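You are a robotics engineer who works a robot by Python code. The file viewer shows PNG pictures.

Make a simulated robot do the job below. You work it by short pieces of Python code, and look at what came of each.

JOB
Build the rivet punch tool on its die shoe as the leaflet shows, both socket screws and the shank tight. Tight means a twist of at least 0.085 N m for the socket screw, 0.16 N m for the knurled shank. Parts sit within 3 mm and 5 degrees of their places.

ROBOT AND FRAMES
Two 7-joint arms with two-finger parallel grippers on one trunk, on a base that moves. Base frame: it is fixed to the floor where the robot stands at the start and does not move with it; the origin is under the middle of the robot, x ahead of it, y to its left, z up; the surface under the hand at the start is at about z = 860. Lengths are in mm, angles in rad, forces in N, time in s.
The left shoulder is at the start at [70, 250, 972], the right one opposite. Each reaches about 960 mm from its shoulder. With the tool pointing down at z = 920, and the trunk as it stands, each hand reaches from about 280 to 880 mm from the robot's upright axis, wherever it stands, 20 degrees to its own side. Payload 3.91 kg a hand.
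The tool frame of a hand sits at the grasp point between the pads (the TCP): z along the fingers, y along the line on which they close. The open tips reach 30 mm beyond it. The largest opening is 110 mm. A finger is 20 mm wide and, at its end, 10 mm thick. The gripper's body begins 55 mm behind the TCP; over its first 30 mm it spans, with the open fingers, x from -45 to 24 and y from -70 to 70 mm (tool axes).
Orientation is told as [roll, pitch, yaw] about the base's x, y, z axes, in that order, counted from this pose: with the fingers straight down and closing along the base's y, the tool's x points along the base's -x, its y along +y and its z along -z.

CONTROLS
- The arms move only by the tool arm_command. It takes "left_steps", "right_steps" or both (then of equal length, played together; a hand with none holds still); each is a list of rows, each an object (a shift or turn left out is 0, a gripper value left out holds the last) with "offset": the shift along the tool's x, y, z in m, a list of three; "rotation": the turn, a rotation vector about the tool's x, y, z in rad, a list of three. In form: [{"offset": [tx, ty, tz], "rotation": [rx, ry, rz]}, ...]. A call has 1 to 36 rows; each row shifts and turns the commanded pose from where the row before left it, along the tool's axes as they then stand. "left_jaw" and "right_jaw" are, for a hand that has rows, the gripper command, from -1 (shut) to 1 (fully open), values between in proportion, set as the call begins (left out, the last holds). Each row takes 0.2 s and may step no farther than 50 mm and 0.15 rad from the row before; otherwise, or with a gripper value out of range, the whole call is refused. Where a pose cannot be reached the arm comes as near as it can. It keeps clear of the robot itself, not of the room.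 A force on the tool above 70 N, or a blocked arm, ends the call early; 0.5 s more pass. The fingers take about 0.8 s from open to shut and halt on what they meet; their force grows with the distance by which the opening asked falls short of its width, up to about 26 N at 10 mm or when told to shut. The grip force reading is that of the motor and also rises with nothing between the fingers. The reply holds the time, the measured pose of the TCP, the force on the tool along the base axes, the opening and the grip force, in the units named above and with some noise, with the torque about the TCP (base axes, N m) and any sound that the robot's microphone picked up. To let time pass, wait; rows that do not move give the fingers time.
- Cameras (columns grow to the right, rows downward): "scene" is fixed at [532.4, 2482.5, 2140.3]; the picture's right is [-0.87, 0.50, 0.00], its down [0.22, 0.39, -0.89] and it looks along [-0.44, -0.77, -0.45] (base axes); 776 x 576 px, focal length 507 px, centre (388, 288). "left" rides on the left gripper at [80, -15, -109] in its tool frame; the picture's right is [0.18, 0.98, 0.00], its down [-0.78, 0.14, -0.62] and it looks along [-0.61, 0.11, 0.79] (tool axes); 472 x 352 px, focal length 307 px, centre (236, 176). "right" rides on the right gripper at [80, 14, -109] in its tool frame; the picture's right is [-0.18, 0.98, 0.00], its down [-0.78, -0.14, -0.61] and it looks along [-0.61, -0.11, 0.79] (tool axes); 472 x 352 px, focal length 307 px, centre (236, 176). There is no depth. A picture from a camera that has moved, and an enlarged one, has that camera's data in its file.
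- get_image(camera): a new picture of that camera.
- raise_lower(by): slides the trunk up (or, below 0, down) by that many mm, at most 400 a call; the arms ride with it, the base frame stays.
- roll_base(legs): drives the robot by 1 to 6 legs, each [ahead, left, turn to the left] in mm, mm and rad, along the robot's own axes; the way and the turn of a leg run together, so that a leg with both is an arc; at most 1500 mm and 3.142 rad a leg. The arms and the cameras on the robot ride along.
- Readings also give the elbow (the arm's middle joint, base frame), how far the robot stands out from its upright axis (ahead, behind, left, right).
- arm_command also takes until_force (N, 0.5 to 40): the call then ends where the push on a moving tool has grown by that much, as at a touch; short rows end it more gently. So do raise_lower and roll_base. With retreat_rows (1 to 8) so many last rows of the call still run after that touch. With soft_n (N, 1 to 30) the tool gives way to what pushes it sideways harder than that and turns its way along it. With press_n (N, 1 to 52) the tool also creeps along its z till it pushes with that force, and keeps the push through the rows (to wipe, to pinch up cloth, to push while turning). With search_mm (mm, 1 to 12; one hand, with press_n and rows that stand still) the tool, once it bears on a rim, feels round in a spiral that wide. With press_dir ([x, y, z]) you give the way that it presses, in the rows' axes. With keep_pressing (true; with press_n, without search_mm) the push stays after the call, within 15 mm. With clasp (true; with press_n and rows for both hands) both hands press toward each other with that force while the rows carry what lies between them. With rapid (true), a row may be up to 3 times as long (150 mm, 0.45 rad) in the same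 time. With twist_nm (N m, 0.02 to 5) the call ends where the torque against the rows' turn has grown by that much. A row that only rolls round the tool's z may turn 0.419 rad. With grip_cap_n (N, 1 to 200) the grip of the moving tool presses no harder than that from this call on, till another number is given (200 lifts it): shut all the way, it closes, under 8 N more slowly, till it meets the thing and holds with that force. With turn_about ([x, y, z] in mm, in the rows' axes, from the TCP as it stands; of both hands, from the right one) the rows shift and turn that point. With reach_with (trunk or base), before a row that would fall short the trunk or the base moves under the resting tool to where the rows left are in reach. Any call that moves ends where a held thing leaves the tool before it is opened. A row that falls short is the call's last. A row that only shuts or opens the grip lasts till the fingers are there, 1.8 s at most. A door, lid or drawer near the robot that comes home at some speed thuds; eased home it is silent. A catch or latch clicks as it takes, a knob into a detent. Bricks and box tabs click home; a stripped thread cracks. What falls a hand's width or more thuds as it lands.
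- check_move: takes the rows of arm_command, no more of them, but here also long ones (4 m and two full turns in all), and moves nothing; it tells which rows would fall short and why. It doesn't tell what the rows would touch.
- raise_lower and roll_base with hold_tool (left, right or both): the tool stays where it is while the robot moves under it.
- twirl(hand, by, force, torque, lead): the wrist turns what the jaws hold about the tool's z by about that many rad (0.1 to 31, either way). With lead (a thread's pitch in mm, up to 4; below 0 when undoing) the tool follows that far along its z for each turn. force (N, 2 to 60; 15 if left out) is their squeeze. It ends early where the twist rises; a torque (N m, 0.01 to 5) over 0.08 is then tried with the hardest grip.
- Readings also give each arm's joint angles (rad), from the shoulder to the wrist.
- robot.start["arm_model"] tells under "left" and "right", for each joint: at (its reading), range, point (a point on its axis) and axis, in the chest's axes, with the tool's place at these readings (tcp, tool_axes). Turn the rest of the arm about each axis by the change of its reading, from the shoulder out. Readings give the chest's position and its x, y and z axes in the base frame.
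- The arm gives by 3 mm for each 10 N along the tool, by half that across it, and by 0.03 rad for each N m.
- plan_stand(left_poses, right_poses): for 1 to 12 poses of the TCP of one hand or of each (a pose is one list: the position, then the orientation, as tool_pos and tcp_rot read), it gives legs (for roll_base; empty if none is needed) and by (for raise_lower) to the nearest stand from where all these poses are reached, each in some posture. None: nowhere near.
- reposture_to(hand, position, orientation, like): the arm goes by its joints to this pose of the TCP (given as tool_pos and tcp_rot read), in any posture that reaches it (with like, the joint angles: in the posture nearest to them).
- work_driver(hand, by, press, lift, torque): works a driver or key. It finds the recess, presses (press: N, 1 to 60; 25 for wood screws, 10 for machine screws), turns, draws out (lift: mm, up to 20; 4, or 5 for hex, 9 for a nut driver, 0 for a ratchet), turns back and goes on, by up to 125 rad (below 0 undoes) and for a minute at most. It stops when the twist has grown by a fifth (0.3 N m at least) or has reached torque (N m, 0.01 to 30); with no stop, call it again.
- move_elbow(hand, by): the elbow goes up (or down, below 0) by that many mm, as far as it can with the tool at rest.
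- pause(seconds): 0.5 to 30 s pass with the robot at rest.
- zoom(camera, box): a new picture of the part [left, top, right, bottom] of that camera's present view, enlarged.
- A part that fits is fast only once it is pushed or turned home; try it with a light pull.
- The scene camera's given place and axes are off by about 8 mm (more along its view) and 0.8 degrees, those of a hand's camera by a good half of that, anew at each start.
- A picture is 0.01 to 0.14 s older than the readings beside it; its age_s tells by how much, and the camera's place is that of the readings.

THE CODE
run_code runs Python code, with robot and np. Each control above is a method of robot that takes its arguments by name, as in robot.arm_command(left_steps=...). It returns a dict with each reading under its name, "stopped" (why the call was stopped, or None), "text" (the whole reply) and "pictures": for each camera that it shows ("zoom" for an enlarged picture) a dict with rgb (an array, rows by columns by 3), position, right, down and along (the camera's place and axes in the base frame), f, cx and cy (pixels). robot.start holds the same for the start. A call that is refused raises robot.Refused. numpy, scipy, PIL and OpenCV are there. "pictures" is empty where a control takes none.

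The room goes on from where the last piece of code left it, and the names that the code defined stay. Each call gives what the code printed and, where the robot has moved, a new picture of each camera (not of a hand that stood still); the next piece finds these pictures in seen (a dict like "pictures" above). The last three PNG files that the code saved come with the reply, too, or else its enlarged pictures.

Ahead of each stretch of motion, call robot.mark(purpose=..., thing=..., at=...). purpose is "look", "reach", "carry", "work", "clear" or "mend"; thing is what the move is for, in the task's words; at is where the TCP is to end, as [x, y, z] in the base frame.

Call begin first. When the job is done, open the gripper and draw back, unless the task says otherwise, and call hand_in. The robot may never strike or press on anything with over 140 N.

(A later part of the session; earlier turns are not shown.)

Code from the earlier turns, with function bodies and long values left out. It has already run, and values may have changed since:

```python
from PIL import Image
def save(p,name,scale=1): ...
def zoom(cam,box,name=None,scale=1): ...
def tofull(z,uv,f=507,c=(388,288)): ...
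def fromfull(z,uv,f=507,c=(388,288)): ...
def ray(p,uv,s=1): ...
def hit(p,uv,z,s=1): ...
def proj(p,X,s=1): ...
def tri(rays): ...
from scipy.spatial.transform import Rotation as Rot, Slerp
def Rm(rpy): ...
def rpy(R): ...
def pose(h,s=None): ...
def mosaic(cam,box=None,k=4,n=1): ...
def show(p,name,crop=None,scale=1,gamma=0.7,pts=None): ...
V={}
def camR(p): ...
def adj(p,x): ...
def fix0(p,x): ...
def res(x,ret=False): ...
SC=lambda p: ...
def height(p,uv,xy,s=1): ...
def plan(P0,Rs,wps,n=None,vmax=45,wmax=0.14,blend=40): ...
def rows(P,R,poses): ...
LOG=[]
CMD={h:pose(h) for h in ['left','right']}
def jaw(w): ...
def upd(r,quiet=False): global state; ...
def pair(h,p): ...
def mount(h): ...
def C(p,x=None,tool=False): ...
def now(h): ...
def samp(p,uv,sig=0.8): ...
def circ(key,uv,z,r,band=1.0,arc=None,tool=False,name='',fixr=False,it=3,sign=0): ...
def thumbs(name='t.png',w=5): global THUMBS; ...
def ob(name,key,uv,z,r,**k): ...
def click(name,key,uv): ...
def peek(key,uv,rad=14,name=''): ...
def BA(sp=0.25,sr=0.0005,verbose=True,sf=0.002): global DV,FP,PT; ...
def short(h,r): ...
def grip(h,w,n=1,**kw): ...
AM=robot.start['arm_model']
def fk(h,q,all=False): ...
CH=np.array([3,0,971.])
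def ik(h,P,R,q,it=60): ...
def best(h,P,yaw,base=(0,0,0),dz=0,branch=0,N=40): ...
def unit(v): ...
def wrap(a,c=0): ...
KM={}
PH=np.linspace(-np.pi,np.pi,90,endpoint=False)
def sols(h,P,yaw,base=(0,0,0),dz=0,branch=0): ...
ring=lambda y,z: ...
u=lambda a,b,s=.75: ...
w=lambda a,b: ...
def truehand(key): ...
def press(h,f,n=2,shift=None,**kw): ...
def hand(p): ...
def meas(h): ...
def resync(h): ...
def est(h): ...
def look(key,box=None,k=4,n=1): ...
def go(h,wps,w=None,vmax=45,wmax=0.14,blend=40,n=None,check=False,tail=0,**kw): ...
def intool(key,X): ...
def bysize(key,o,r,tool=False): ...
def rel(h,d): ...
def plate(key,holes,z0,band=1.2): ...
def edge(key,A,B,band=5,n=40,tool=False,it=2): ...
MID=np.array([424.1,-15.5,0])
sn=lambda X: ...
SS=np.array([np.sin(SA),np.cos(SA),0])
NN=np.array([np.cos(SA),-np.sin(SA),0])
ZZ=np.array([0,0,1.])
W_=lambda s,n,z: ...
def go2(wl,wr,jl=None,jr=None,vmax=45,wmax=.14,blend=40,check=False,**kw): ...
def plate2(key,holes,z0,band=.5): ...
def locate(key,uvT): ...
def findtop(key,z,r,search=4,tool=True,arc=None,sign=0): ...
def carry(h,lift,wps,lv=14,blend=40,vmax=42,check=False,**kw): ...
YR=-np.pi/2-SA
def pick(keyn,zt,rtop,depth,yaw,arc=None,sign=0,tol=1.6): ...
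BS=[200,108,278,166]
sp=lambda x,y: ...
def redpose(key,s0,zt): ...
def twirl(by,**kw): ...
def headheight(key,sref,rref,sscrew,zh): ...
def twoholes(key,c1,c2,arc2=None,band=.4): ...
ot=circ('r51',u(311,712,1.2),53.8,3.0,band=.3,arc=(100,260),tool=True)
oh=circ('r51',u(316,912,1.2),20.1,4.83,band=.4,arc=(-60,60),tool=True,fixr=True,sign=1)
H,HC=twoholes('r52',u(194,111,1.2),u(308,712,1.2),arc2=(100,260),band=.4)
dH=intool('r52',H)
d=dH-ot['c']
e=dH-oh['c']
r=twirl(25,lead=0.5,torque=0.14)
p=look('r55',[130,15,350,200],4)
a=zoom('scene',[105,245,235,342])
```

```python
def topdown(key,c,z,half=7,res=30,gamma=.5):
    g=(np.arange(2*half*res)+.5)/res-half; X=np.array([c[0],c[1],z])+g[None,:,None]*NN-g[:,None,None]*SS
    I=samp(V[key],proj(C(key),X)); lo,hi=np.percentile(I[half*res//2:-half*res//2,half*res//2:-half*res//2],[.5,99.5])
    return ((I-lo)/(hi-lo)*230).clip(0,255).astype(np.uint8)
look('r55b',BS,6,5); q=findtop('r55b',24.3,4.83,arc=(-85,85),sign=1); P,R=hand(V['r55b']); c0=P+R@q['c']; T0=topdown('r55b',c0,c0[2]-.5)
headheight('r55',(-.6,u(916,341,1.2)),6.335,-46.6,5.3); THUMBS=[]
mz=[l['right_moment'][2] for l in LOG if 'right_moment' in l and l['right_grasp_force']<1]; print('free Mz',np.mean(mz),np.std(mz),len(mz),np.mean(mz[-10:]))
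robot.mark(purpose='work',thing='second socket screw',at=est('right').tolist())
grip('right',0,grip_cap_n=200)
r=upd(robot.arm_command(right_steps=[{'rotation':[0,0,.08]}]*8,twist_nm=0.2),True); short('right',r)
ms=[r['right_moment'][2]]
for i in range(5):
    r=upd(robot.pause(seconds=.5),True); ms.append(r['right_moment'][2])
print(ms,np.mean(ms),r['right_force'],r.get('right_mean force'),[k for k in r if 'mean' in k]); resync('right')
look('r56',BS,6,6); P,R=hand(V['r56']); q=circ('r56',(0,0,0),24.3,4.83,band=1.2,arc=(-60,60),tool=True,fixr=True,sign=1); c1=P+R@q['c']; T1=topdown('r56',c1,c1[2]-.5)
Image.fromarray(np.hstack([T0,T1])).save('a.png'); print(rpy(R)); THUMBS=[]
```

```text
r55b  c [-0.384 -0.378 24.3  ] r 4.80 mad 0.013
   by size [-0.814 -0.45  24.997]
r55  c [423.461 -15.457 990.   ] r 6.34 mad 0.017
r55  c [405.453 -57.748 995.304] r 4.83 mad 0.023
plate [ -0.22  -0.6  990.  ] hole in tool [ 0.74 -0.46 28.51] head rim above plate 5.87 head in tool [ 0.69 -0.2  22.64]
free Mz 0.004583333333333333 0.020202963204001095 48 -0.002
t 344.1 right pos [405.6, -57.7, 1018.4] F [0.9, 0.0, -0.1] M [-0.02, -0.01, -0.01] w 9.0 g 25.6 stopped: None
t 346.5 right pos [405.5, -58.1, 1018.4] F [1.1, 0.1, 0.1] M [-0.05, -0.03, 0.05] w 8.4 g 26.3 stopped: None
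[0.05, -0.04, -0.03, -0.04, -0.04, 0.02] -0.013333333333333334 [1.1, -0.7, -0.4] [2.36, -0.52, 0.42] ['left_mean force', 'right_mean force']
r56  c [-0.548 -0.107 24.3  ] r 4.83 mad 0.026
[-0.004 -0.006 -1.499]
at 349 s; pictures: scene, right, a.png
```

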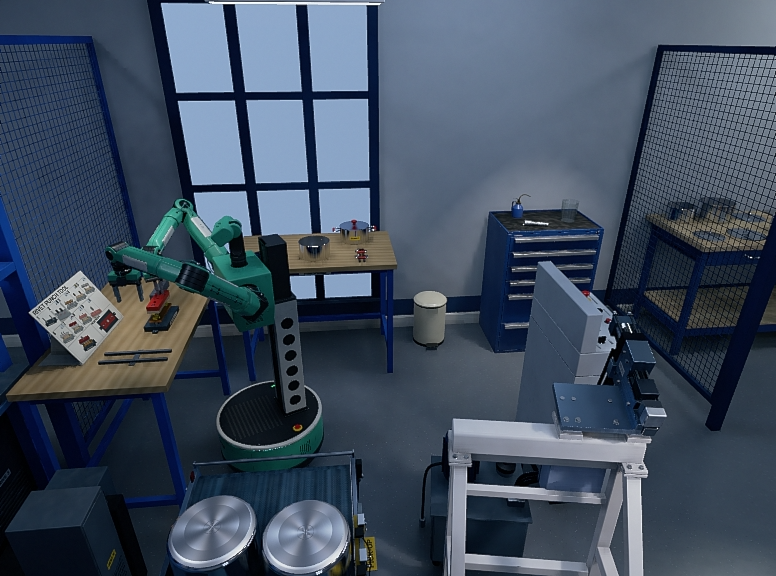

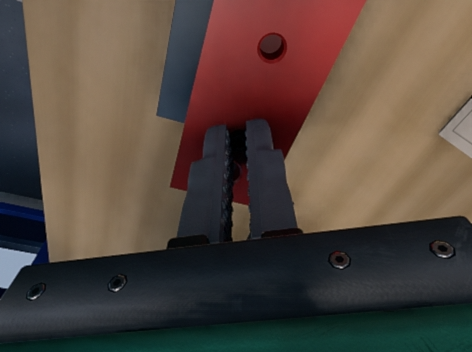

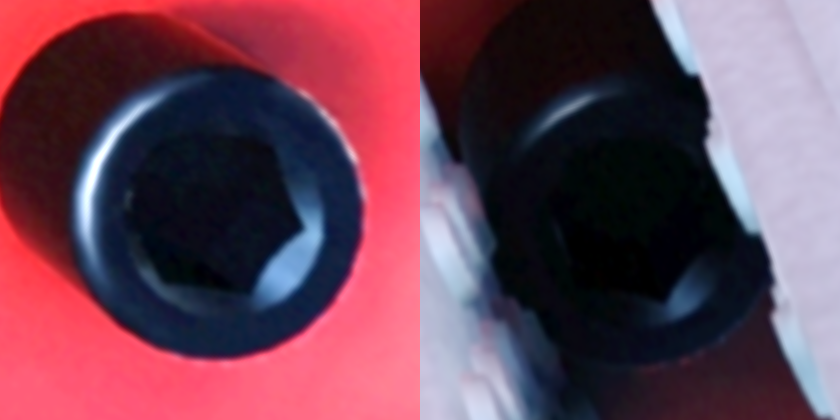

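```python
r=upd(robot.arm_command(right_steps=[{'rotation':[0,0,.06]}]*8,twist_nm=0.10),True); short('right',r); resync('right'); print(rpy(CMD['right'][1]))
look('r57',BS,6,8); P,R=hand(V['r57']); q=circ('r57',(0,0,0),24.3,4.83,band=1.2,arc=(-60,60),tool=True,fixr=True,sign=1); c1=P+R@q['c']; T2=topdown('r57',c1,c1[2]-.5)
br=lambda T:(255*(np.clip(T/110.,0,1))**.8).astype(np.uint8)
Image.fromarray(np.hstack([T0,br(T1),br(T2)])).save('a.png'); THUMBS=[]
```

```text
t 352.6 right pos [405.5, -57.9, 1018.4] F [-0.3, -0.1, 0.0] M [-0.01, 0.05, -0.01] w 9.1 g 25.8 stopped: stopped in row 8 (right hand): the torque grew by the amount asked; the commanded pose is now the measured one
    ['stopped in row 8 (right hand): the torque grew by the amount asked; the commanded pose is now the measured one']
[-0.001 -0.006 -1.887]
r57  c [-0.785 -0.183 24.3  ] r 4.83 mad 0.034
at 353 s; pictures: scene, right, a.png
```

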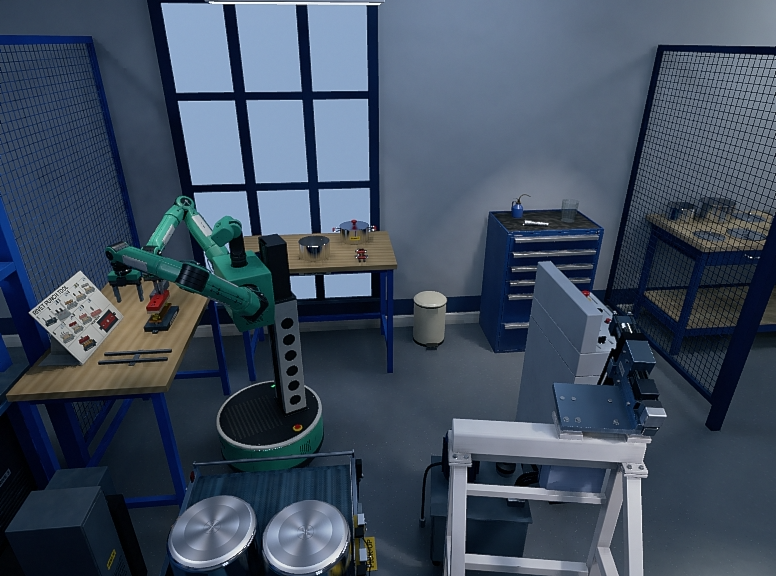

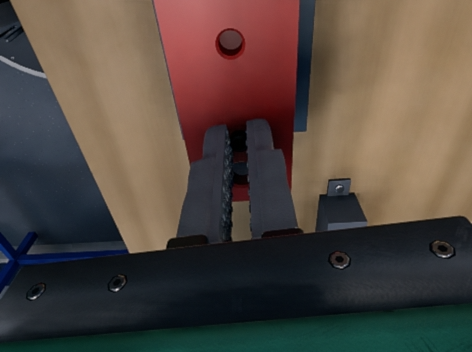

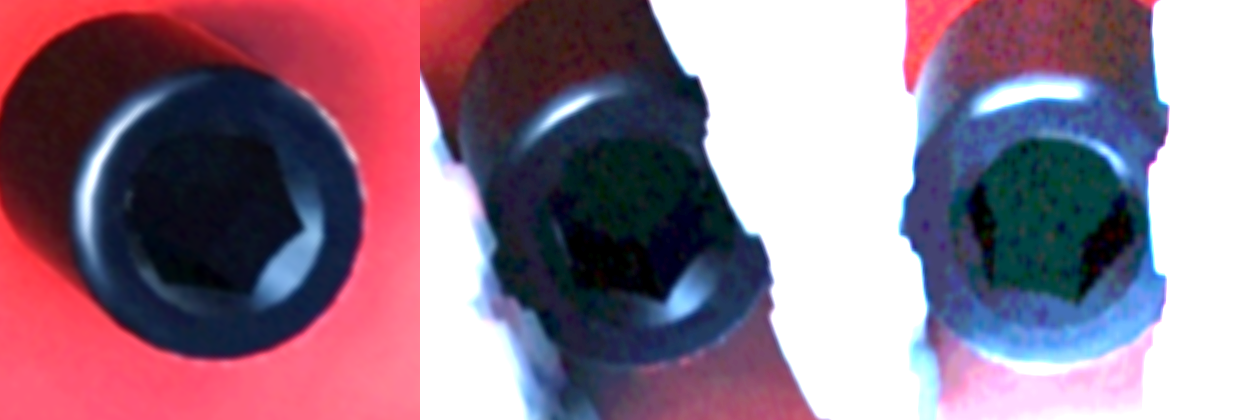

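```python
r=upd(robot.arm_command(right_steps=[{'rotation':[0,0,a_]} for a_ in (.1,.2,.25,.25,.2,.1)],twist_nm=0.13),True); short('right',r); resync('right'); print(rpy(CMD['right'][1]))
look('r58',BS,6,8); P,R=hand(V['r58']); q=circ('r58',(0,0,0),24.3,4.83,band=1.2,arc=(-60,60),tool=True,fixr=True,sign=1); c1=P+R@q['c']; T3=topdown('r58',c1,c1[2]-.5)
Image.fromarray(np.hstack([br(T1),br(T2),br(T3)])).save('a.png'); THUMBS=[]
```

```text
t 354.9 right pos [404.8, -58.7, 1018.2] F [1.0, 1.4, 2.2] M [0.04, -0.04, 0.09] w 8.8 g 26.0 stopped: None
[ 0.008  0.002 -2.978]
r58  c [-0.688 -0.186 24.3  ] r 4.83 mad 0.002
at 355 s; pictures: scene, right, a.png
```

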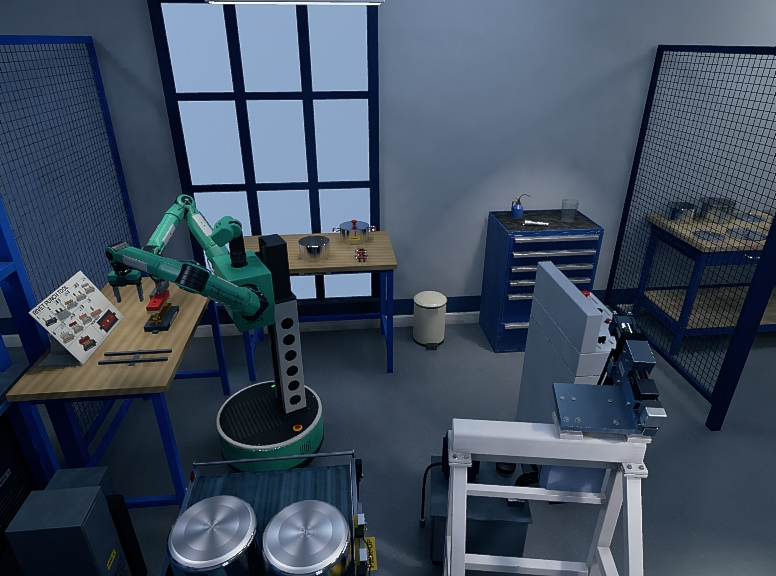

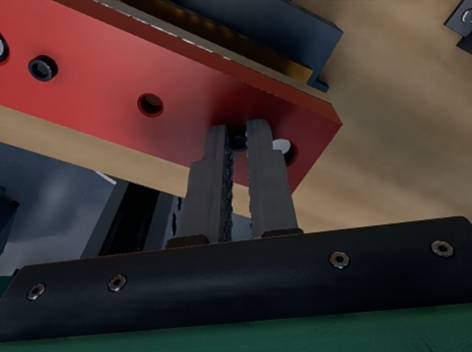

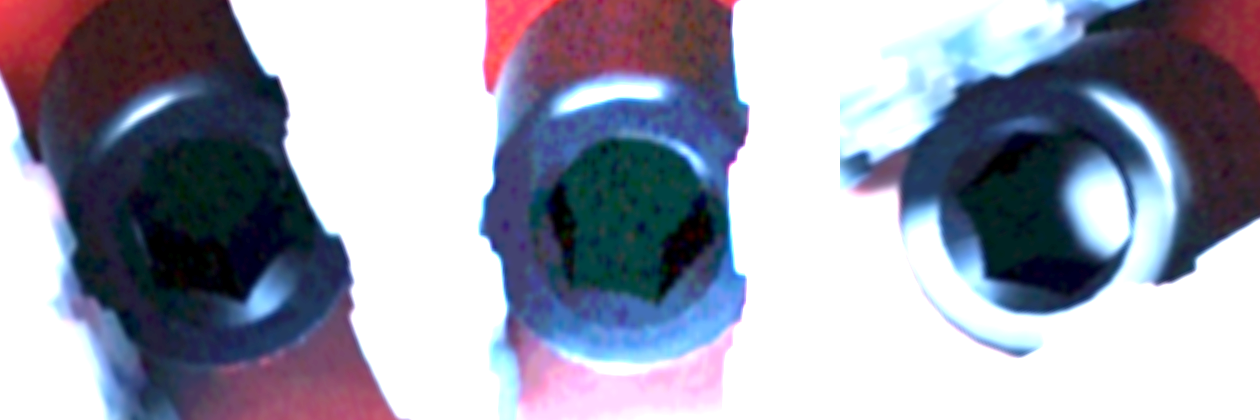

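```python
E=est('right'); y0=rpy(CMD['right'][1])[2]
robot.mark(purpose='clear',thing='second socket screw',at=[E[0],E[1],1062])
r=grip('right',48)
r=go('right',[([E[0],E[1],1060],y0+.5)],vmax=8,wmax=.065,twist_nm=0.02)
```

```text
t 355.7 right pos [404.5, -59.6, 1018.2] F [-0.2, -0.8, 2.7] M [0.08, 0.02, 0.04] w 47.5 g 0.0 stopped: None
t 358.0 right pos [405.7, -58.6, 1058.3] F [0.0, -0.5, -0.4] M [-0.04, 0.04, -0.02] w 47.5 g 0.0 stopped: None
    meas [ 405.51  -58.69 1058.74] est [ 405.58  -58.67 1059.69] [ 0.    -0.002 -2.487] q [-0.354, 2.281, 0.7, 2.229, -0.908, 1.347, 0.3]
at 358 s; pictures: scene, right
```

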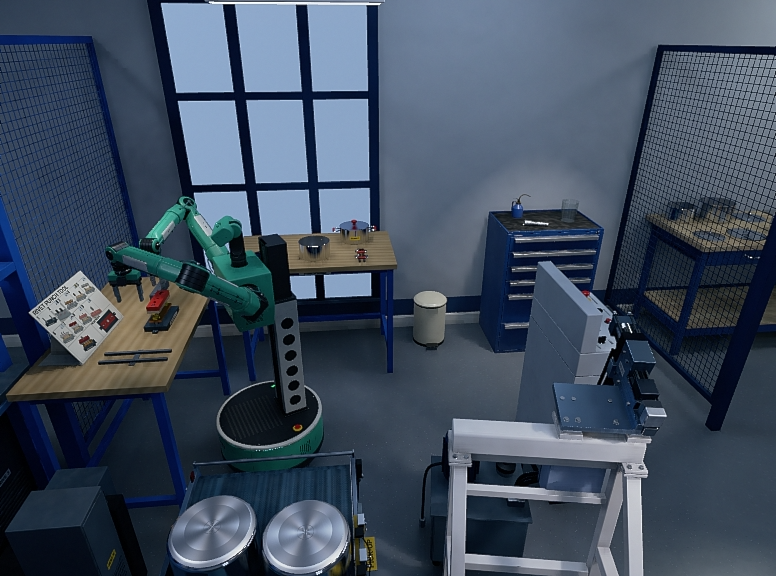

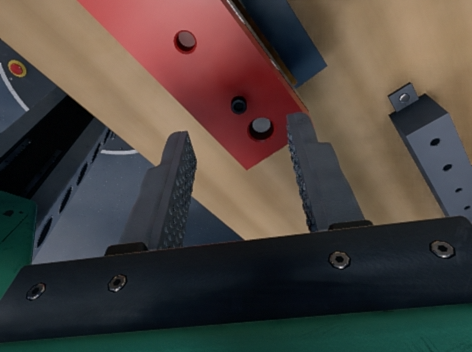

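```python
show(V['r11'],'a.png',crop=[560,0,900,360],scale=3,gamma=.5)
p=C('r11'); B=hit(p,u(618,212),862.5); print('block top',height(p,u(613,240),B))
print('bench front',sn(hit(p,u(263,0),862.5)),sn(hit(p,u(398,394),862.5)))
p=look('r59',[150,15,300,150],6,2); show(p,'b.png',gamma=.5)
a=zoom('scene',[165,255,225,300]); show(a,'c.png');
```

```text
block top [ 194.563 -427.149  894.594]
bench front [-378.238 -165.695  862.5  ] [-546.622 -165.502  862.5  ]
at 358 s; pictures: a.png, b.png, c.png
```

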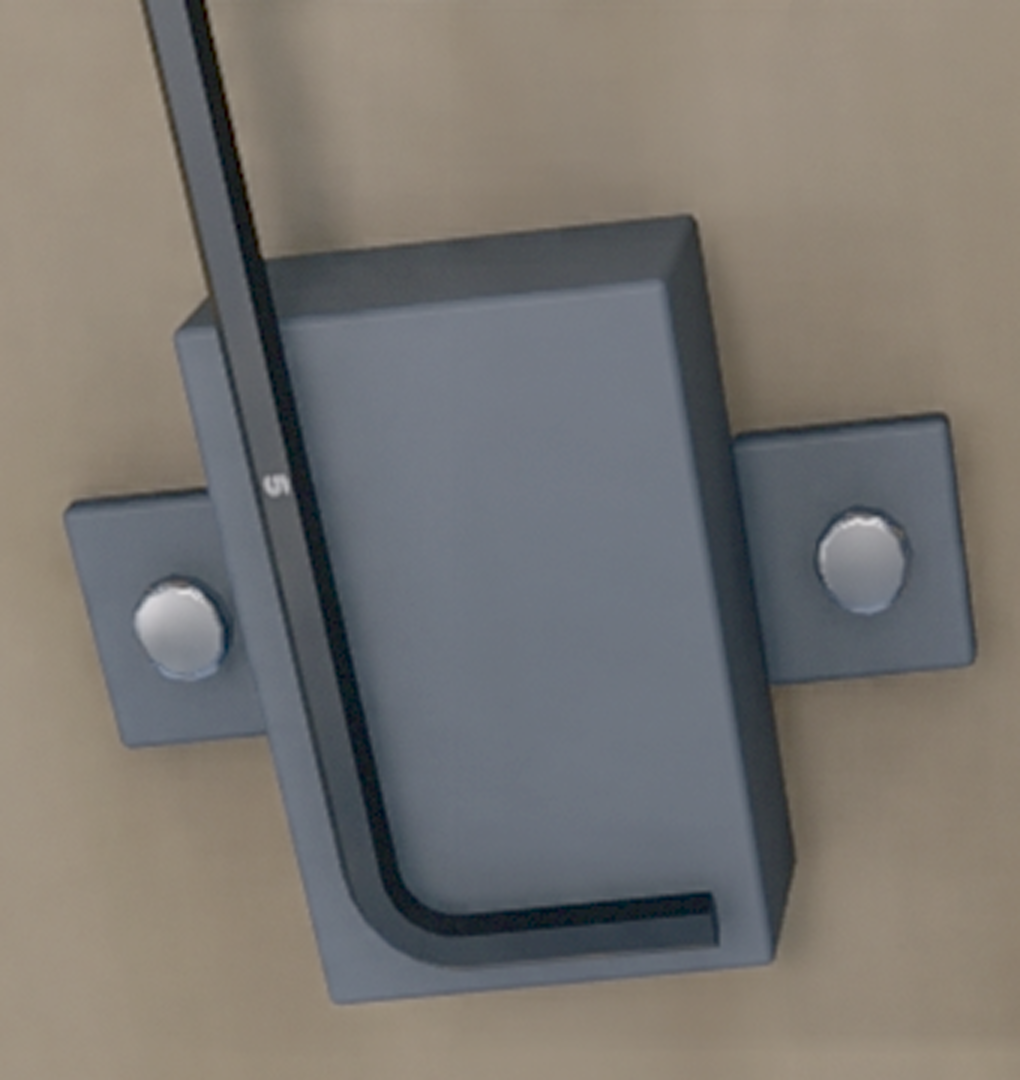

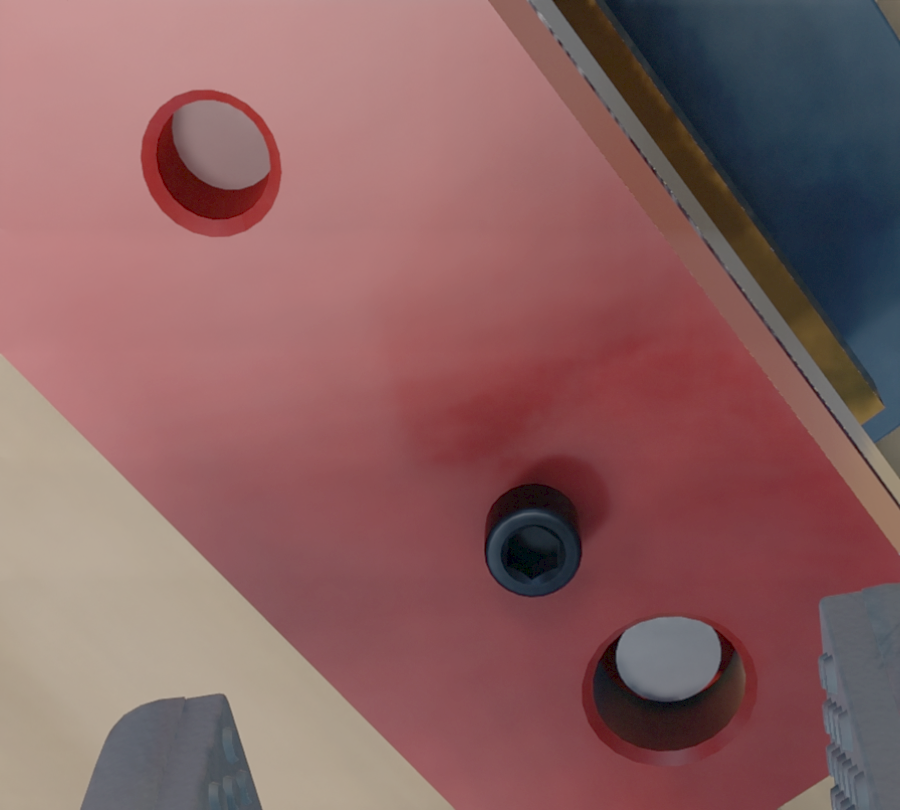

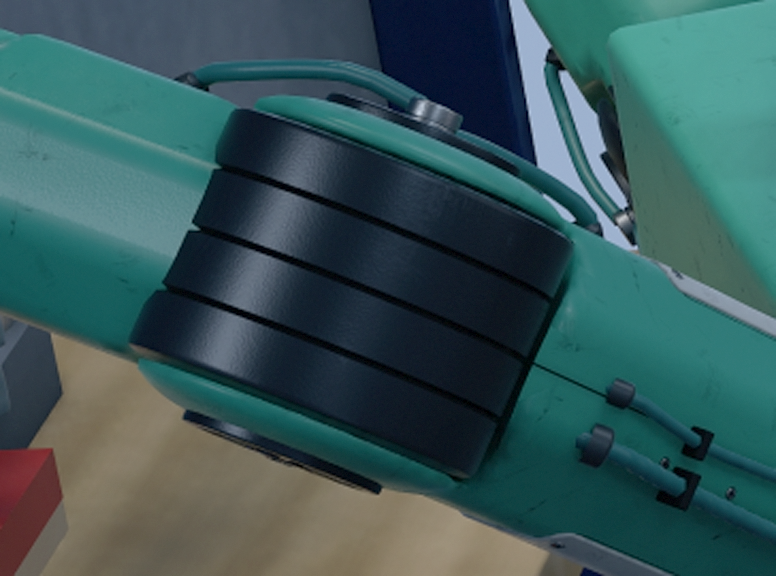

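```python
kp=lambda x,y:(560+x/3,y/3); p=C('r11')
for nm,uv,z_ in [('long a',kp(168,0),899.5),('long b',kp(357,860),899.5),('short a',kp(480,948),899.5),('tip',kp(716,927),899.5),('blk near -n',kp(175,335),894.5),('blk near +n',kp(663,281),894.5),('blk far -n',kp(331,1004),894.5)]: print(nm,sn(hit(p,uv,z_)).round(1))
for key,uv in [('r39',(24,216)),('r41',(14,231))]:
    q=dict(C(key)); q.update(f=307,cx=236,cy=176); print('end',sn(hit(q,uv,897)).round(1))
def solsR(h,P,R,base=(0,200,0),dz=100,branch=1,zmin=1000):
    k=KM[h]; m=AM[h]; Rb=Rot.from_euler('z',base[2]).as_matrix()
    Pc=Rb.T@(np.array(P,float)-[base[0],base[1],dz])-CH; Rc=Rb.T@R; W=Pc+Rc@k['wt']-k['S']
    q4=float(k['f'](np.linalg.norm(W)))
    if np.isnan(q4): return (-9,None,None)
    R4=Rot.from_rotvec(k['ax'][3]*(q4-m['at'][3])); E=np.array(m['point'][3]); w0=R4.apply(np.array(m['point'][5])-E)+E-k['S']
    c=np.cross(unit(w0),unit(W)); Ra=Rot.from_rotvec(unit(c)*np.arctan2(np.linalg.norm(c),unit(w0)@unit(W)))
    Rs=Rot.from_rotvec(PH[:,None]*unit(W))*Ra
    a=Rs.as_davenport(k['A'],'intrinsic')+m['at'][:3]; a[:,1]=wrap(a[:,1],np.pi/2)
    fl=(a[:,1]>np.pi/2)!=bool(branch); a[fl]=a[fl]*[1,-1,1]+np.pi; a[:,0]=wrap(a[:,0],.9); a[:,2]=wrap(a[:,2])
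    b=((Rs*R4).inv()*Rot.from_matrix(Rc)*k['T'].inv()).as_davenport(k['B'],'intrinsic')+m['at'][4:]; b=wrap(b)
    fl=b[:,1]<0; b[fl]=b[fl]*[1,-1,1]+[np.pi,0,np.pi]; b=wrap(b)
    Q=np.c_[a,np.full(len(a),q4),b]; El=Rs.apply(E-k['S']); side=-np.cross(W,El)[:,2]
    mg=np.minimum(Q-k['lim'][:,0],k['lim'][:,1]-Q).min(1); mg[(El[:,2]+971+dz<zmin)|(side<0)]=-9
    i=mg.argmax(); return round(float(mg[i]),2),Q[i].round(2),(Rb@(El[i]+k['S']+CH)+[base[0],base[1],dz]).round()
def keyR(a,b,al,lean=np.pi/6):
    c=np.cross(a,b); z0=-np.cos(lean)*c+np.sin(lean)*b; z=np.cos(al)*z0+np.sin(al)*a; x=np.cos(al)*a-np.sin(al)*z0
    return np.array([x,np.cross(z,x),z]).T
AL=np.radians(30); G=W_(-395,-78,897)
for base,dz in [((0,200,0),100),((0,200,0),300),((-120,200,0),100),((-200,200,0),100),((-200,200,0),200)]:
    R=keyR(-SS,NN,AL); print(base,dz); print('  pick',solsR('right',G-R[:,2]*20,R,base,dz)); print('  over',solsR('right',G-R[:,2]*20+[0,0,70],R,base,dz))
    for psi in (120,156,200,246):
        a=np.array([np.cos(np.radians(psi)),np.sin(np.radians(psi)),0]); R=keyR(a,-ZZ,AL)
        print('  use',psi,[solsR('right',W_(s_,0,1023)-70*a-R[:,2]*20,R,base,dz)[:2] for s_ in (-46,46)])
```

```text
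long a [-380.7  -82.5  899.5]
long b [-453.9  -83.   899.5]
short a [-463.5  -72.9  899.5]
tip [-463.6  -49.5  899.5]
blk near -n [-407.3  -89.9  894.5]
blk near +n [-407.   -45.3  894.5]
blk far -n [-469.5  -90.1  894.5]
end [-371.3  -80.9  897. ]
end [-370.6  -80.3  897. ]
(0, 200, 0) 100
  pick (-9, None, None)
  over (-9, None, None)
  use 120 [(0.28, array([ 0.48,  1.94, -0.57,  2.23, -0.19,  0.66, -2.68])), (0.24, array([-0.13,  2.01,  0.03,  2.27, -0.02,  0.4 , -2.73]))]
  use 156 [(0.21, array([-0.85,  1.83,  0.83,  1.88, -0.29,  1.24, -2.79])), (0.16, array([-1.  ,  2.03,  0.95,  1.87, -0.22,  1.06, -2.79]))]
  use 200 [(0.13, array([-0.87,  2.44,  0.59,  1.61, -0.03,  1.72,  2.84])), (0.0, array([-1.03,  2.56,  0.8 ,  1.5 , -0.01,  1.66,  2.96]))]
  use 246 [(-0.07, array([-1.09,  2.63,  0.98,  1.63, -0.37,  2.07,  2.67])), (-0.2, array([-1.35,  2.77,  1.34,  1.41, -0.41,  2.16,  2.93]))]
(0, 200, 0) 300
  pick (-0.17, array([-0.99,  2.09, -0.51,  2.49, -3.03,  1.36, -2.2 ]), array([ 239., -400., 1363.]))
  over (-0.11, array([-0.24,  2.06, -1.02,  2.63, -2.98,  1.3 , -2.53]), array([ 122., -410., 1437.]))
  use 120 [(0.37, array([-0.6 ,  2.15, -0.31,  2.14,  0.91,  0.68,  2.17])), (0.31, array([-0.84,  2.2 ,  0.05,  2.18,  1.19,  0.51,  2.  ]))]
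  use 156 [(0.22, array([-0.93,  2.34,  0.06,  1.8 ,  0.39,  1.08,  2.48])), (0.11, array([-1.05,  2.45,  0.26,  1.79,  0.47,  0.95,  2.54]))]
  use 200 [(-0.03, array([-1.18,  2.59,  0.41,  1.53, -0.04,  1.49,  2.49])), (-0.14, array([-1.28,  2.7 ,  0.58,  1.42,  0.  ,  1.48,  2.62]))]
  use 246 [(-0.19, array([-1.34,  2.75,  0.77,  1.55, -0.56,  1.79,  2.45])), (-0.33, array([-1.49,  2.88,  0.98,  1.33, -0.56,  1.9 ,  2.57]))]
(-120, 200, 0) 100
  pick (-0.04, array([-0.16,  2.56, -0.57,  2.56, -2.26,  0.9 , -2.78]), array([  18., -278., 1393.]))
  over (-0.03, array([ 0.29,  2.4 , -0.55,  2.54, -1.93,  1.17,  3.02]), array([-117., -327., 1352.]))
  use 120 [(0.5, array([-0.52,  1.82,  0.47,  1.93, -0.37,  0.7 , -2.5 ])), (0.42, array([-0.73,  2.05,  0.63,  1.93, -0.18,  0.49, -2.57]))]
  use 156 [(0.08, array([-0.74,  2.48,  0.18,  1.48,  0.43,  1.4 ,  2.89])), (0.05, array([-1.09,  2.31,  0.91,  1.44, -0.03,  1.21, -2.95]))]
  use 200 [(-0.03, array([-1.16,  2.6 ,  0.81,  1.08, -0.07,  1.97,  2.88])), (-0.18, array([-1.31,  2.74,  1.05,  0.89, -0.12,  1.97,  3.02]))]
  use 246 [(-0.29, array([-1.18,  2.85,  0.88,  1.1 , -0.44,  2.3 ,  2.4 ])), (-0.46, array([-1.41,  3.02,  1.29,  0.77, -0.59,  2.47,  2.62]))]
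(-200, 200, 0) 100
  pick (0.14, array([ 0.75,  1.65, -0.85,  2.37, -2.25,  1.78,  2.84]), array([-131., -448., 1093.]))
  over (0.15, array([ 0.29,  1.83, -0.25,  2.36, -2.02,  1.72,  2.83]), array([-139., -436., 1172.]))
  use 120 [(0.33, array([-0.81,  2.01,  0.67,  1.68, -0.16,  0.73, -2.67])), (0.24, array([-0.87,  2.23,  0.68,  1.67,  0.06,  0.58, -2.77]))]
  use 156 [(0.01, array([-0.97,  2.54,  0.36,  1.14,  0.4 ,  1.52,  3.  ])), (-0.04, array([-1.17,  2.53,  0.83,  1.07,  0.12,  1.38, -3.04]))]
  use 200 [(-0.29, array([-1.39,  2.85,  0.87,  0.43, -0.05,  2.3 ,  2.84])), (-9, None)]
  use 246 [(-0.54, array([-1.34,  3.1 ,  0.71,  0.49, -0.53,  2.54,  2.05])), (-9, None)]
(-200, 200, 0) 200
  pick (0.2, array([-0.62,  2.36, -0.23,  2.31, -2.31,  1.05, -2.68]), array([  50., -332., 1390.]))
  over (0.15, array([ 2.15,  1.64, -2.29,  2.36, -2.36,  1.8 ,  2.82]), array([-132., -449., 1155.]))
  use 120 [(0.2, array([-0.78,  2.36,  0.1 ,  1.68,  0.76,  0.8 ,  2.77])), (0.14, array([-0.92,  2.4 ,  0.38,  1.66,  0.71,  0.61,  2.86]))]
  use 156 [(0.02, array([-1.13,  2.53,  0.38,  1.13,  0.4 ,  1.44,  2.87])), (-0.07, array([-1.22,  2.64,  0.54,  1.06,  0.38,  1.35,  2.97]))]
  use 200 [(-0.34, array([-1.49,  2.9 ,  0.62,  0.41,  0.07,  2.21,  2.65])), (-9, None)]
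  use 246 [(-0.48, array([-1.55,  3.05,  1.13,  0.48, -0.9 ,  2.49,  2.14])), (-9, None)]
at 358 s; pictures: none, as the robot has not moved
```

```python
def keyR(a,b,al,side=1,lean=np.pi/6):
    c=np.cross(a,b); z0=-np.cos(lean)*c+np.sin(lean)*b; z=np.cos(al)*z0+np.sin(al)*a; x=side*(np.cos(al)*a-np.sin(al)*z0)
    return np.array([x,np.cross(z,x),z]).T
az=lambda d:np.array([np.cos(np.radians(d)),np.sin(np.radians(d)),0])
G=W_(-388,-82.7,897); out=[]
PS=np.arange(0,260,15)
for side,al in [(1,20),(1,35),(1,50),(-1,50),(-1,60)]:
  Rp=keyR(-SS,NN,np.radians(al),side)
  for bx,by_ in [(0,200),(-100,200),(-200,200),(-100,300),(0,350),(-200,300)]:
    for dz in (100,200):
        base=(bx,by_,0); f=lambda P,R:max(solsR('right',P,R,base,dz,br)[0] for br in (0,1))
        m0=min(f(G-Rp[:,2]*20,Rp),f(G-Rp[:,2]*20+[0,0,70],Rp))
        if m0<0.05: continue
        m1=min(f([359,-414,960],Rm([0,0,YR])),f(W_(0,0,1060),Rm([0,0,YR])))
        mu=[]
        for psi in PS:
            R=keyR(az(psi),-ZZ,np.radians(al),side); mu.append(min(f(W_(s_,0,1027)-75*az(psi)-R[:,2]*20,R) for s_ in (-46,46)))
        win=[min(mu[i:i+6]) for i in range(len(PS)-5)]; i=int(np.argmax(win))
        out.append((min(m0,m1,win[i]),side,al,base,dz,m0,m1,win[i],(int(PS[i]),int(PS[i+5]))))
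out.sort(reverse=True)
for o in out[:22]: print(o)
```

```text
(0.32, 1, 20, (-200, 300, 0), 200, 0.32, 0.52, 0.33, (75, 150))
(0.31, 1, 20, (-200, 300, 0), 100, 0.31, 0.45, 0.33, (75, 150))
(0.28, -1, 50, (-200, 300, 0), 200, 0.35, 0.52, 0.28, (60, 135))
(0.26, 1, 35, (-200, 300, 0), 200, 0.26, 0.52, 0.27, (60, 135))
(0.26, 1, 35, (-200, 300, 0), 100, 0.3, 0.45, 0.26, (60, 135))
(0.25, -1, 60, (-200, 300, 0), 200, 0.25, 0.52, 0.26, (45, 120))
(0.23, -1, 50, (-200, 300, 0), 100, 0.32, 0.45, 0.23, (60, 135))
(0.22, -1, 60, (-200, 300, 0), 100, 0.32, 0.45, 0.22, (45, 120))
(0.22, -1, 50, (-200, 200, 0), 200, 0.22, 0.54, 0.23, (60, 135))
(0.19, -1, 60, (-200, 200, 0), 100, 0.19, 0.48, 0.27, (60, 135))
(0.18, 1, 50, (-200, 200, 0), 200, 0.18, 0.54, 0.23, (60, 135))
(0.17, -1, 60, (-100, 300, 0), 200, 0.17, 0.52, 0.19, (60, 135))
(0.17, -1, 50, (-200, 200, 0), 100, 0.19, 0.48, 0.17, (75, 150))
(0.15, 1, 35, (-200, 200, 0), 200, 0.15, 0.54, 0.3, (75, 150))
(0.14, 1, 50, (-200, 300, 0), 200, 0.14, 0.52, 0.19, (60, 135))
(0.14, 1, 50, (-200, 300, 0), 100, 0.14, 0.45, 0.21, (60, 135))
(0.14, 1, 20, (-100, 300, 0), 200, 0.14, 0.52, 0.21, (90, 165))
(0.14, 1, 20, (-100, 300, 0), 100, 0.14, 0.41, 0.21, (90, 165))
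(0.13, -1, 50, (-100, 300, 0), 200, 0.13, 0.52, 0.22, (75, 150))
(0.12, 1, 50, (-100, 300, 0), 200, 0.13, 0.52, 0.12, (75, 150))
(0.12, 1, 20, (0, 350, 0), 200, 0.12, 0.3, 0.24, (105, 180))
(0.12, 1, 20, (-200, 200, 0), 200, 0.12, 0.54, 0.31, (90, 165))
at 358 s; pictures: none, as the robot has not moved
```

```python
AL=np.radians(31)
for base,dz in [((-200,300,0),100),((-170,330,0),100),((-200,300,0),200)]:
    print(base,dz); R=keyR(-SS,NN,AL)
    for br in (0,1): print('  pick',solsR('right',G-R[:,2]*20,R,base,dz,br)); print('  over',solsR('right',G-R[:,2]*20+[0,0,70],R,base,dz,br))
    for psi in (75,105,135,150):
        R=keyR(az(psi),-ZZ,AL); print('  use',psi,[max((solsR('right',W_(s_,0,1027)-73*az(psi)-R[:,2]*20,R,base,dz,br)[:2] for br in (0,1)),key=lambda t:t[0]) for s_ in (-46,46)])
q=circ('r59',(533,552),995.3,4.83,band=.4,arc=(-85,85),sign=1); Ta=topdown('r59',q['c'],994.9)
Tb=topdown('r47',[443.248,25.651],994.8)
Image.fromarray(np.hstack([Ta,Tb])).save('a.png'); THUMBS=[]
```

```text
(-200, 300, 0) 100
  pick (0.24, array([-0.87,  1.31,  0.93,  2.21, -2.42,  1.77,  2.44]), array([-188., -339., 1008.]))
  over (0.12, array([-1.03,  1.37,  1.26,  2.21, -2.28,  1.86,  2.39]), array([-178., -344., 1036.]))
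  pick (0.3, array([ 0.93,  1.8 , -1.08,  2.21, -2.27,  1.54,  2.67]), array([-182., -342., 1124.]))
  over (0.31, array([ 0.47,  2.  , -0.59,  2.21, -2.04,  1.43,  2.67]), array([-186., -317., 1218.]))
  use 75 [(0.41, array([-0.35,  1.49,  0.52,  2.1 , -1.77,  0.65, -1.03])), (0.39, array([ 2.01,  1.39, -1.92,  2.13, -2.1 ,  0.6 , -0.56]))]
  use 105 [(0.82, array([ 1.43,  1.44, -1.3 ,  1.69, -0.78,  0.84, -2.18])), (0.78, array([ 1.76,  1.3 , -1.69,  1.74, -0.84,  0.65, -2.04]))]
  use 135 [(0.49, array([ 1.2 ,  1.06, -0.84,  1.22, -0.8 ,  1.51, -2.48])), (0.6, array([ 1.27,  0.95, -0.94,  1.25, -0.84,  1.38, -2.41]))]
  use 150 [(0.27, array([ 1.48,  0.95, -1.26,  0.96, -0.61,  1.72, -2.73])), (0.37, array([ 1.42,  0.8 , -1.1 ,  0.98, -0.73,  1.64, -2.63]))]
(-170, 330, 0) 100
  pick (0.17, array([ 2.75,  0.45,  2.4 ,  2.21, -2.37,  0.47, -2.69]), array([  50., -103., 1394.]))
  over (0.09, array([-1.06,  1.26,  1.33,  2.21, -2.31,  1.83,  2.27]), array([-187., -306., 1018.]))
  pick (0.3, array([ 0.76,  1.95, -1.03,  2.21, -2.24,  1.35,  2.68]), array([-183., -296., 1176.]))
  over (0.31, array([ 0.42,  2.2 , -0.7 ,  2.21, -2.  ,  1.17,  2.68]), array([-177., -250., 1283.]))
  use 75 [(0.4, array([-0.58,  1.37,  0.84,  2.11, -1.67,  0.74, -1.2 ])), (0.34, array([ 2.27,  1.51, -2.16,  2.17, -1.99,  0.59, -0.7 ]))]
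  use 105 [(0.81, array([ 0.52,  1.46, -0.32,  1.7 , -0.84,  0.95, -2.16])), (0.74, array([ 1.72,  1.39, -1.63,  1.78, -0.82,  0.71, -2.08]))]
  use 135 [(0.47, array([ 1.17,  1.15, -0.83,  1.26, -0.75,  1.54, -2.51])), (0.59, array([ 1.19,  1.02, -0.84,  1.32, -0.84,  1.42, -2.4 ]))]
  use 150 [(0.25, array([ 1.44,  1.03, -1.2 ,  1.03, -0.61,  1.75, -2.73])), (0.36, array([ 1.41,  0.91, -1.14,  1.07, -0.67,  1.63, -2.64]))]
(-200, 300, 0) 200
  pick (0.27, array([-0.79,  1.28,  0.57,  2.16, -2.59,  1.6 ,  2.57]), array([-190., -335., 1088.]))
  over (0.28, array([-0.82,  1.29,  0.8 ,  2.21, -2.48,  1.73,  2.46]), array([-191., -337., 1096.]))
  pick (0.27, array([ 1.76,  1.73, -2.1 ,  2.16, -2.51,  1.5 ,  2.73]), array([-173., -346., 1154.]))
  over (0.31, array([ 1.31,  1.76, -1.5 ,  2.21, -2.36,  1.56,  2.66]), array([-182., -345., 1188.]))
  use 75 [(0.42, array([-0.59,  1.49,  0.47,  2.1 , -2.02,  0.4 , -0.9 ])), (0.39, array([ 1.3 ,  1.4 , -1.43,  2.12, -2.44,  0.51, -0.41]))]
  use 105 [(0.83, array([ 0.37,  1.2 , -0.2 ,  1.69, -1.11,  0.94, -2.15])), (0.78, array([ 1.28,  1.29, -1.36,  1.73, -0.88,  0.57, -2.17]))]
  use 135 [(0.45, array([ 0.86,  0.95, -0.49,  1.21, -1.01,  1.55, -2.55])), (0.55, array([ 0.92,  0.82, -0.55,  1.25, -1.1 ,  1.45, -2.45]))]
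  use 150 [(0.23, array([ 1.12,  0.87, -0.81,  0.96, -0.89,  1.76, -2.77])), (0.32, array([ 1.12,  0.71, -0.73,  0.97, -1.02,  1.69, -2.67]))]
r59  c [405.555 -58.521 995.3  ] r 4.89 mad 0.008
at 358 s; pictures: a.png
```

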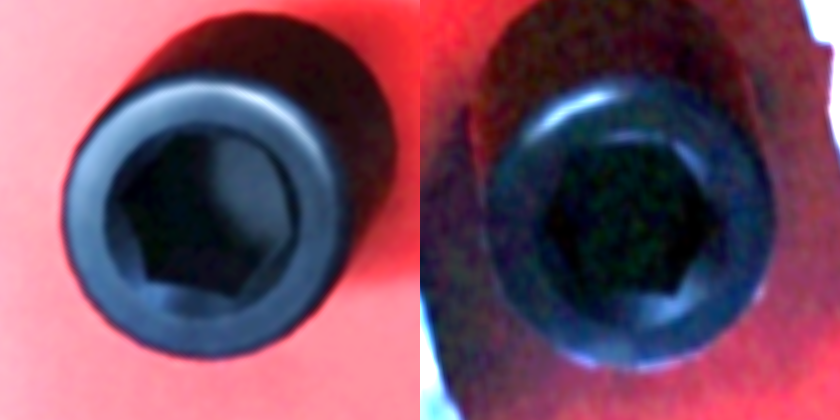

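```python
lim0=KM['right']['lim'].copy(); out=[]
Rp=keyR(-SS,NN,AL)
for bx in (-250,-200,-150,-100,-50):
  for by_ in (100,200,300):
    for th in (0,-.2,-.4):
      for dz in (100,200,300):
        base=(bx,by_,th); f=lambda P,R:[solsR('right',P,R,base,dz,br)[0] for br in (0,1)]
        KM['right']['lim'][6,1]=0.5
        m0=np.minimum(f(G-Rp[:,2]*20,Rp),f(G-Rp[:,2]*20+[0,0,60],Rp)); KM['right']['lim']=lim0.copy()
        if max(m0)<.05: continue
        mu=np.min([f(W_(s_,0,1030)-73*az(psi)-keyR(az(psi),-ZZ,AL)[:,2]*20,keyR(az(psi),-ZZ,AL)) for s_,psi in [(-46,148),(-46,125),(46,157),(46,135)]],0)
        m1=np.minimum(f([359,-414,960],Rm([0,0,YR])),f(W_(0,0,1060),Rm([0,0,YR])))
        out.append((float(min(max(m0),max(mu),max(m1))),base,dz,m0.tolist(),mu.tolist(),m1.tolist()))
out.sort(reverse=True)
for o in out[:16]: print(o)
print([o for o in out if o[2]==100][:6])
```

```text
(0.21, (-100, 300, -0.2), 300, [-0.29, 0.21], [0.22, -0.2], [0.63, 0.05])
(0.21, (-150, 300, 0), 300, [-0.01, 0.21], [0.21, -0.13], [0.6, 0.18])
(0.19, (-250, 100, 0), 200, [0.06, 0.19], [0.35, -0.25], [0.57, -0.16])
(0.18, (-150, 100, -0.4), 300, [0.22, -0.2], [0.18, -0.63], [0.43, -0.55])
(0.18, (-200, 100, -0.2), 300, [0.2, -0.11], [0.18, -0.48], [0.61, -0.36])
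(0.17, (-150, 100, -0.4), 200, [0.17, -0.05], [0.32, -0.58], [0.42, -0.55])
(0.15, (-100, 100, -0.4), 300, [0.15, -0.2], [0.35, -0.48], [0.5, -0.48])
(0.15, (-200, 100, 0), 300, [0.15, -0.02], [0.35, -0.25], [0.65, -0.14])
(0.15, (-250, 100, 0), 300, [0.15, -0.02], [0.18, -0.37], [0.66, -0.2])
(0.14, (-150, 100, -0.2), 300, [0.14, -0.11], [0.36, -0.35], [0.66, -0.3])
(0.14, (-200, 200, 0), 200, [-0.24, 0.14], [0.35, -0.09], [0.54, 0.06])
(0.13, (-150, 200, -0.2), 200, [-0.19, 0.13], [0.36, -0.21], [0.57, -0.1])
(0.12, (-100, 300, 0), 200, [0.12, 0.12], [0.36, 0.14], [0.47, 0.34])
(0.12, (-150, 300, 0), 200, [0.06, 0.12], [0.3, 0.03], [0.52, 0.26])
(0.12, (-150, 200, 0), 300, [-0.14, 0.12], [0.34, -0.12], [0.63, 0.05])
(0.12, (-200, 200, 0), 300, [-0.13, 0.12], [0.25, -0.22], [0.64, -0.0])
[(0.06, (-150, 300, 0), 100, [0.06, -0.14], [0.34, 0.01], [0.34, 0.28])]
at 358 s; pictures: none, as the robot has not moved
```

```python
G=W_(-390,-82.6,897); Rp=keyR(-SS,NN,AL); ep=rpy(Rp); ep[2]-=2*np.pi; print(ep); TP=G-19*Rp[:,2]
robot.mark(purpose='reach',thing='hex key',at=TP.tolist())
r=upd(robot.roll_base(legs=[[-190,105,0]]),True); short('right',r); print(r['robot x, y, heading'])
assert not r['stopped']
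for h in CMD: resync(h)
E=est('right'); HV=TP-50*Rp[:,2]; e0=rpy(CMD['right'][1])
wp=[(HV+[5,25,75],e0*.15+ep*.85),(HV,ep)]
t=go('right',wp,check=True,wmax=.12,blend=50)
```

```text
[-0.593  0.462 -5.417]
t 360.3 right pos [218.8, 48.0, 1059.4] F [0.2, 0.6, -0.8] M [0.01, 0.02, 0.0] w 47.5 g 0.0 stopped: None
[-187.9, 306.5, -0.011]
27 rows: every row is in reach
at 360 s; pictures: scene, right, left
```

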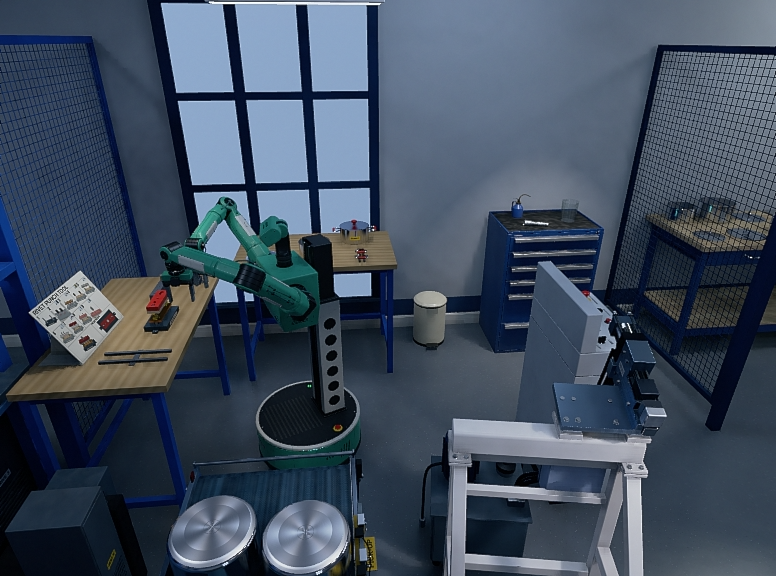

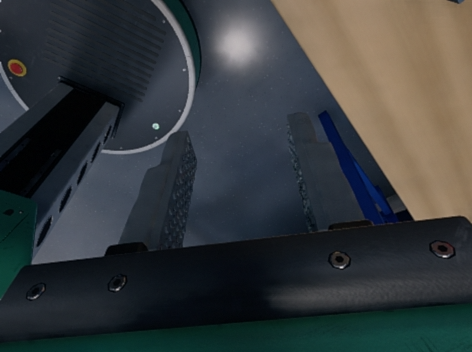

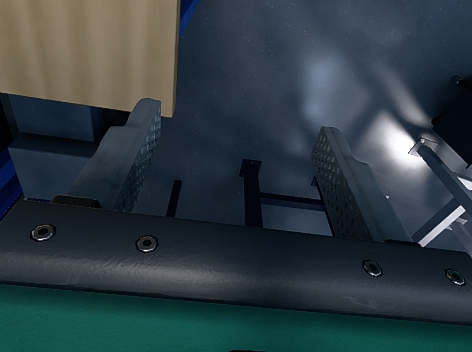

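```python
r=go('right',wp,wmax=.12,blend=50,w=26)
def keypts(O,a,b,L=92,H=33.4,n=24):
    """O: crossing of the two arms' axes; edge points of the hex key"""
    c=np.cross(a,b); out=[]
    for k in range(6):
        t=np.radians(60*k)
        out+=[O-a*l+2.887*(np.cos(t)*b+np.sin(t)*c) for l in np.linspace(10,L,n)]
        out+=[O+b*l+2.887*(np.cos(t)*a+np.sin(t)*c) for l in np.linspace(10,H,n//2)]
    return np.array(out)
KO=W_(-463.5,-82.9,897)
p=look('r60',[60,0,330,200],6); show(p,'a.png',scale=.85,gamma=.6,pts=[proj(C('r60'),keypts(KO,-SS,NN))]);
```

```text
t 366.1 right pos [178.1, -297.9, 948.2] F [0.1, 0.3, 0.0] M [-0.02, -0.01, 0.02] w 25.9 g 0.1 stopped: None
    meas [ 178.15 -297.5   948.47] est [ 178.47 -296.82  948.39] [-0.594  0.457  0.866] q [-0.654, 1.246, 0.887, 2.321, -2.407, 1.957, 2.36]
at 366 s; pictures: scene, right, a.png
```

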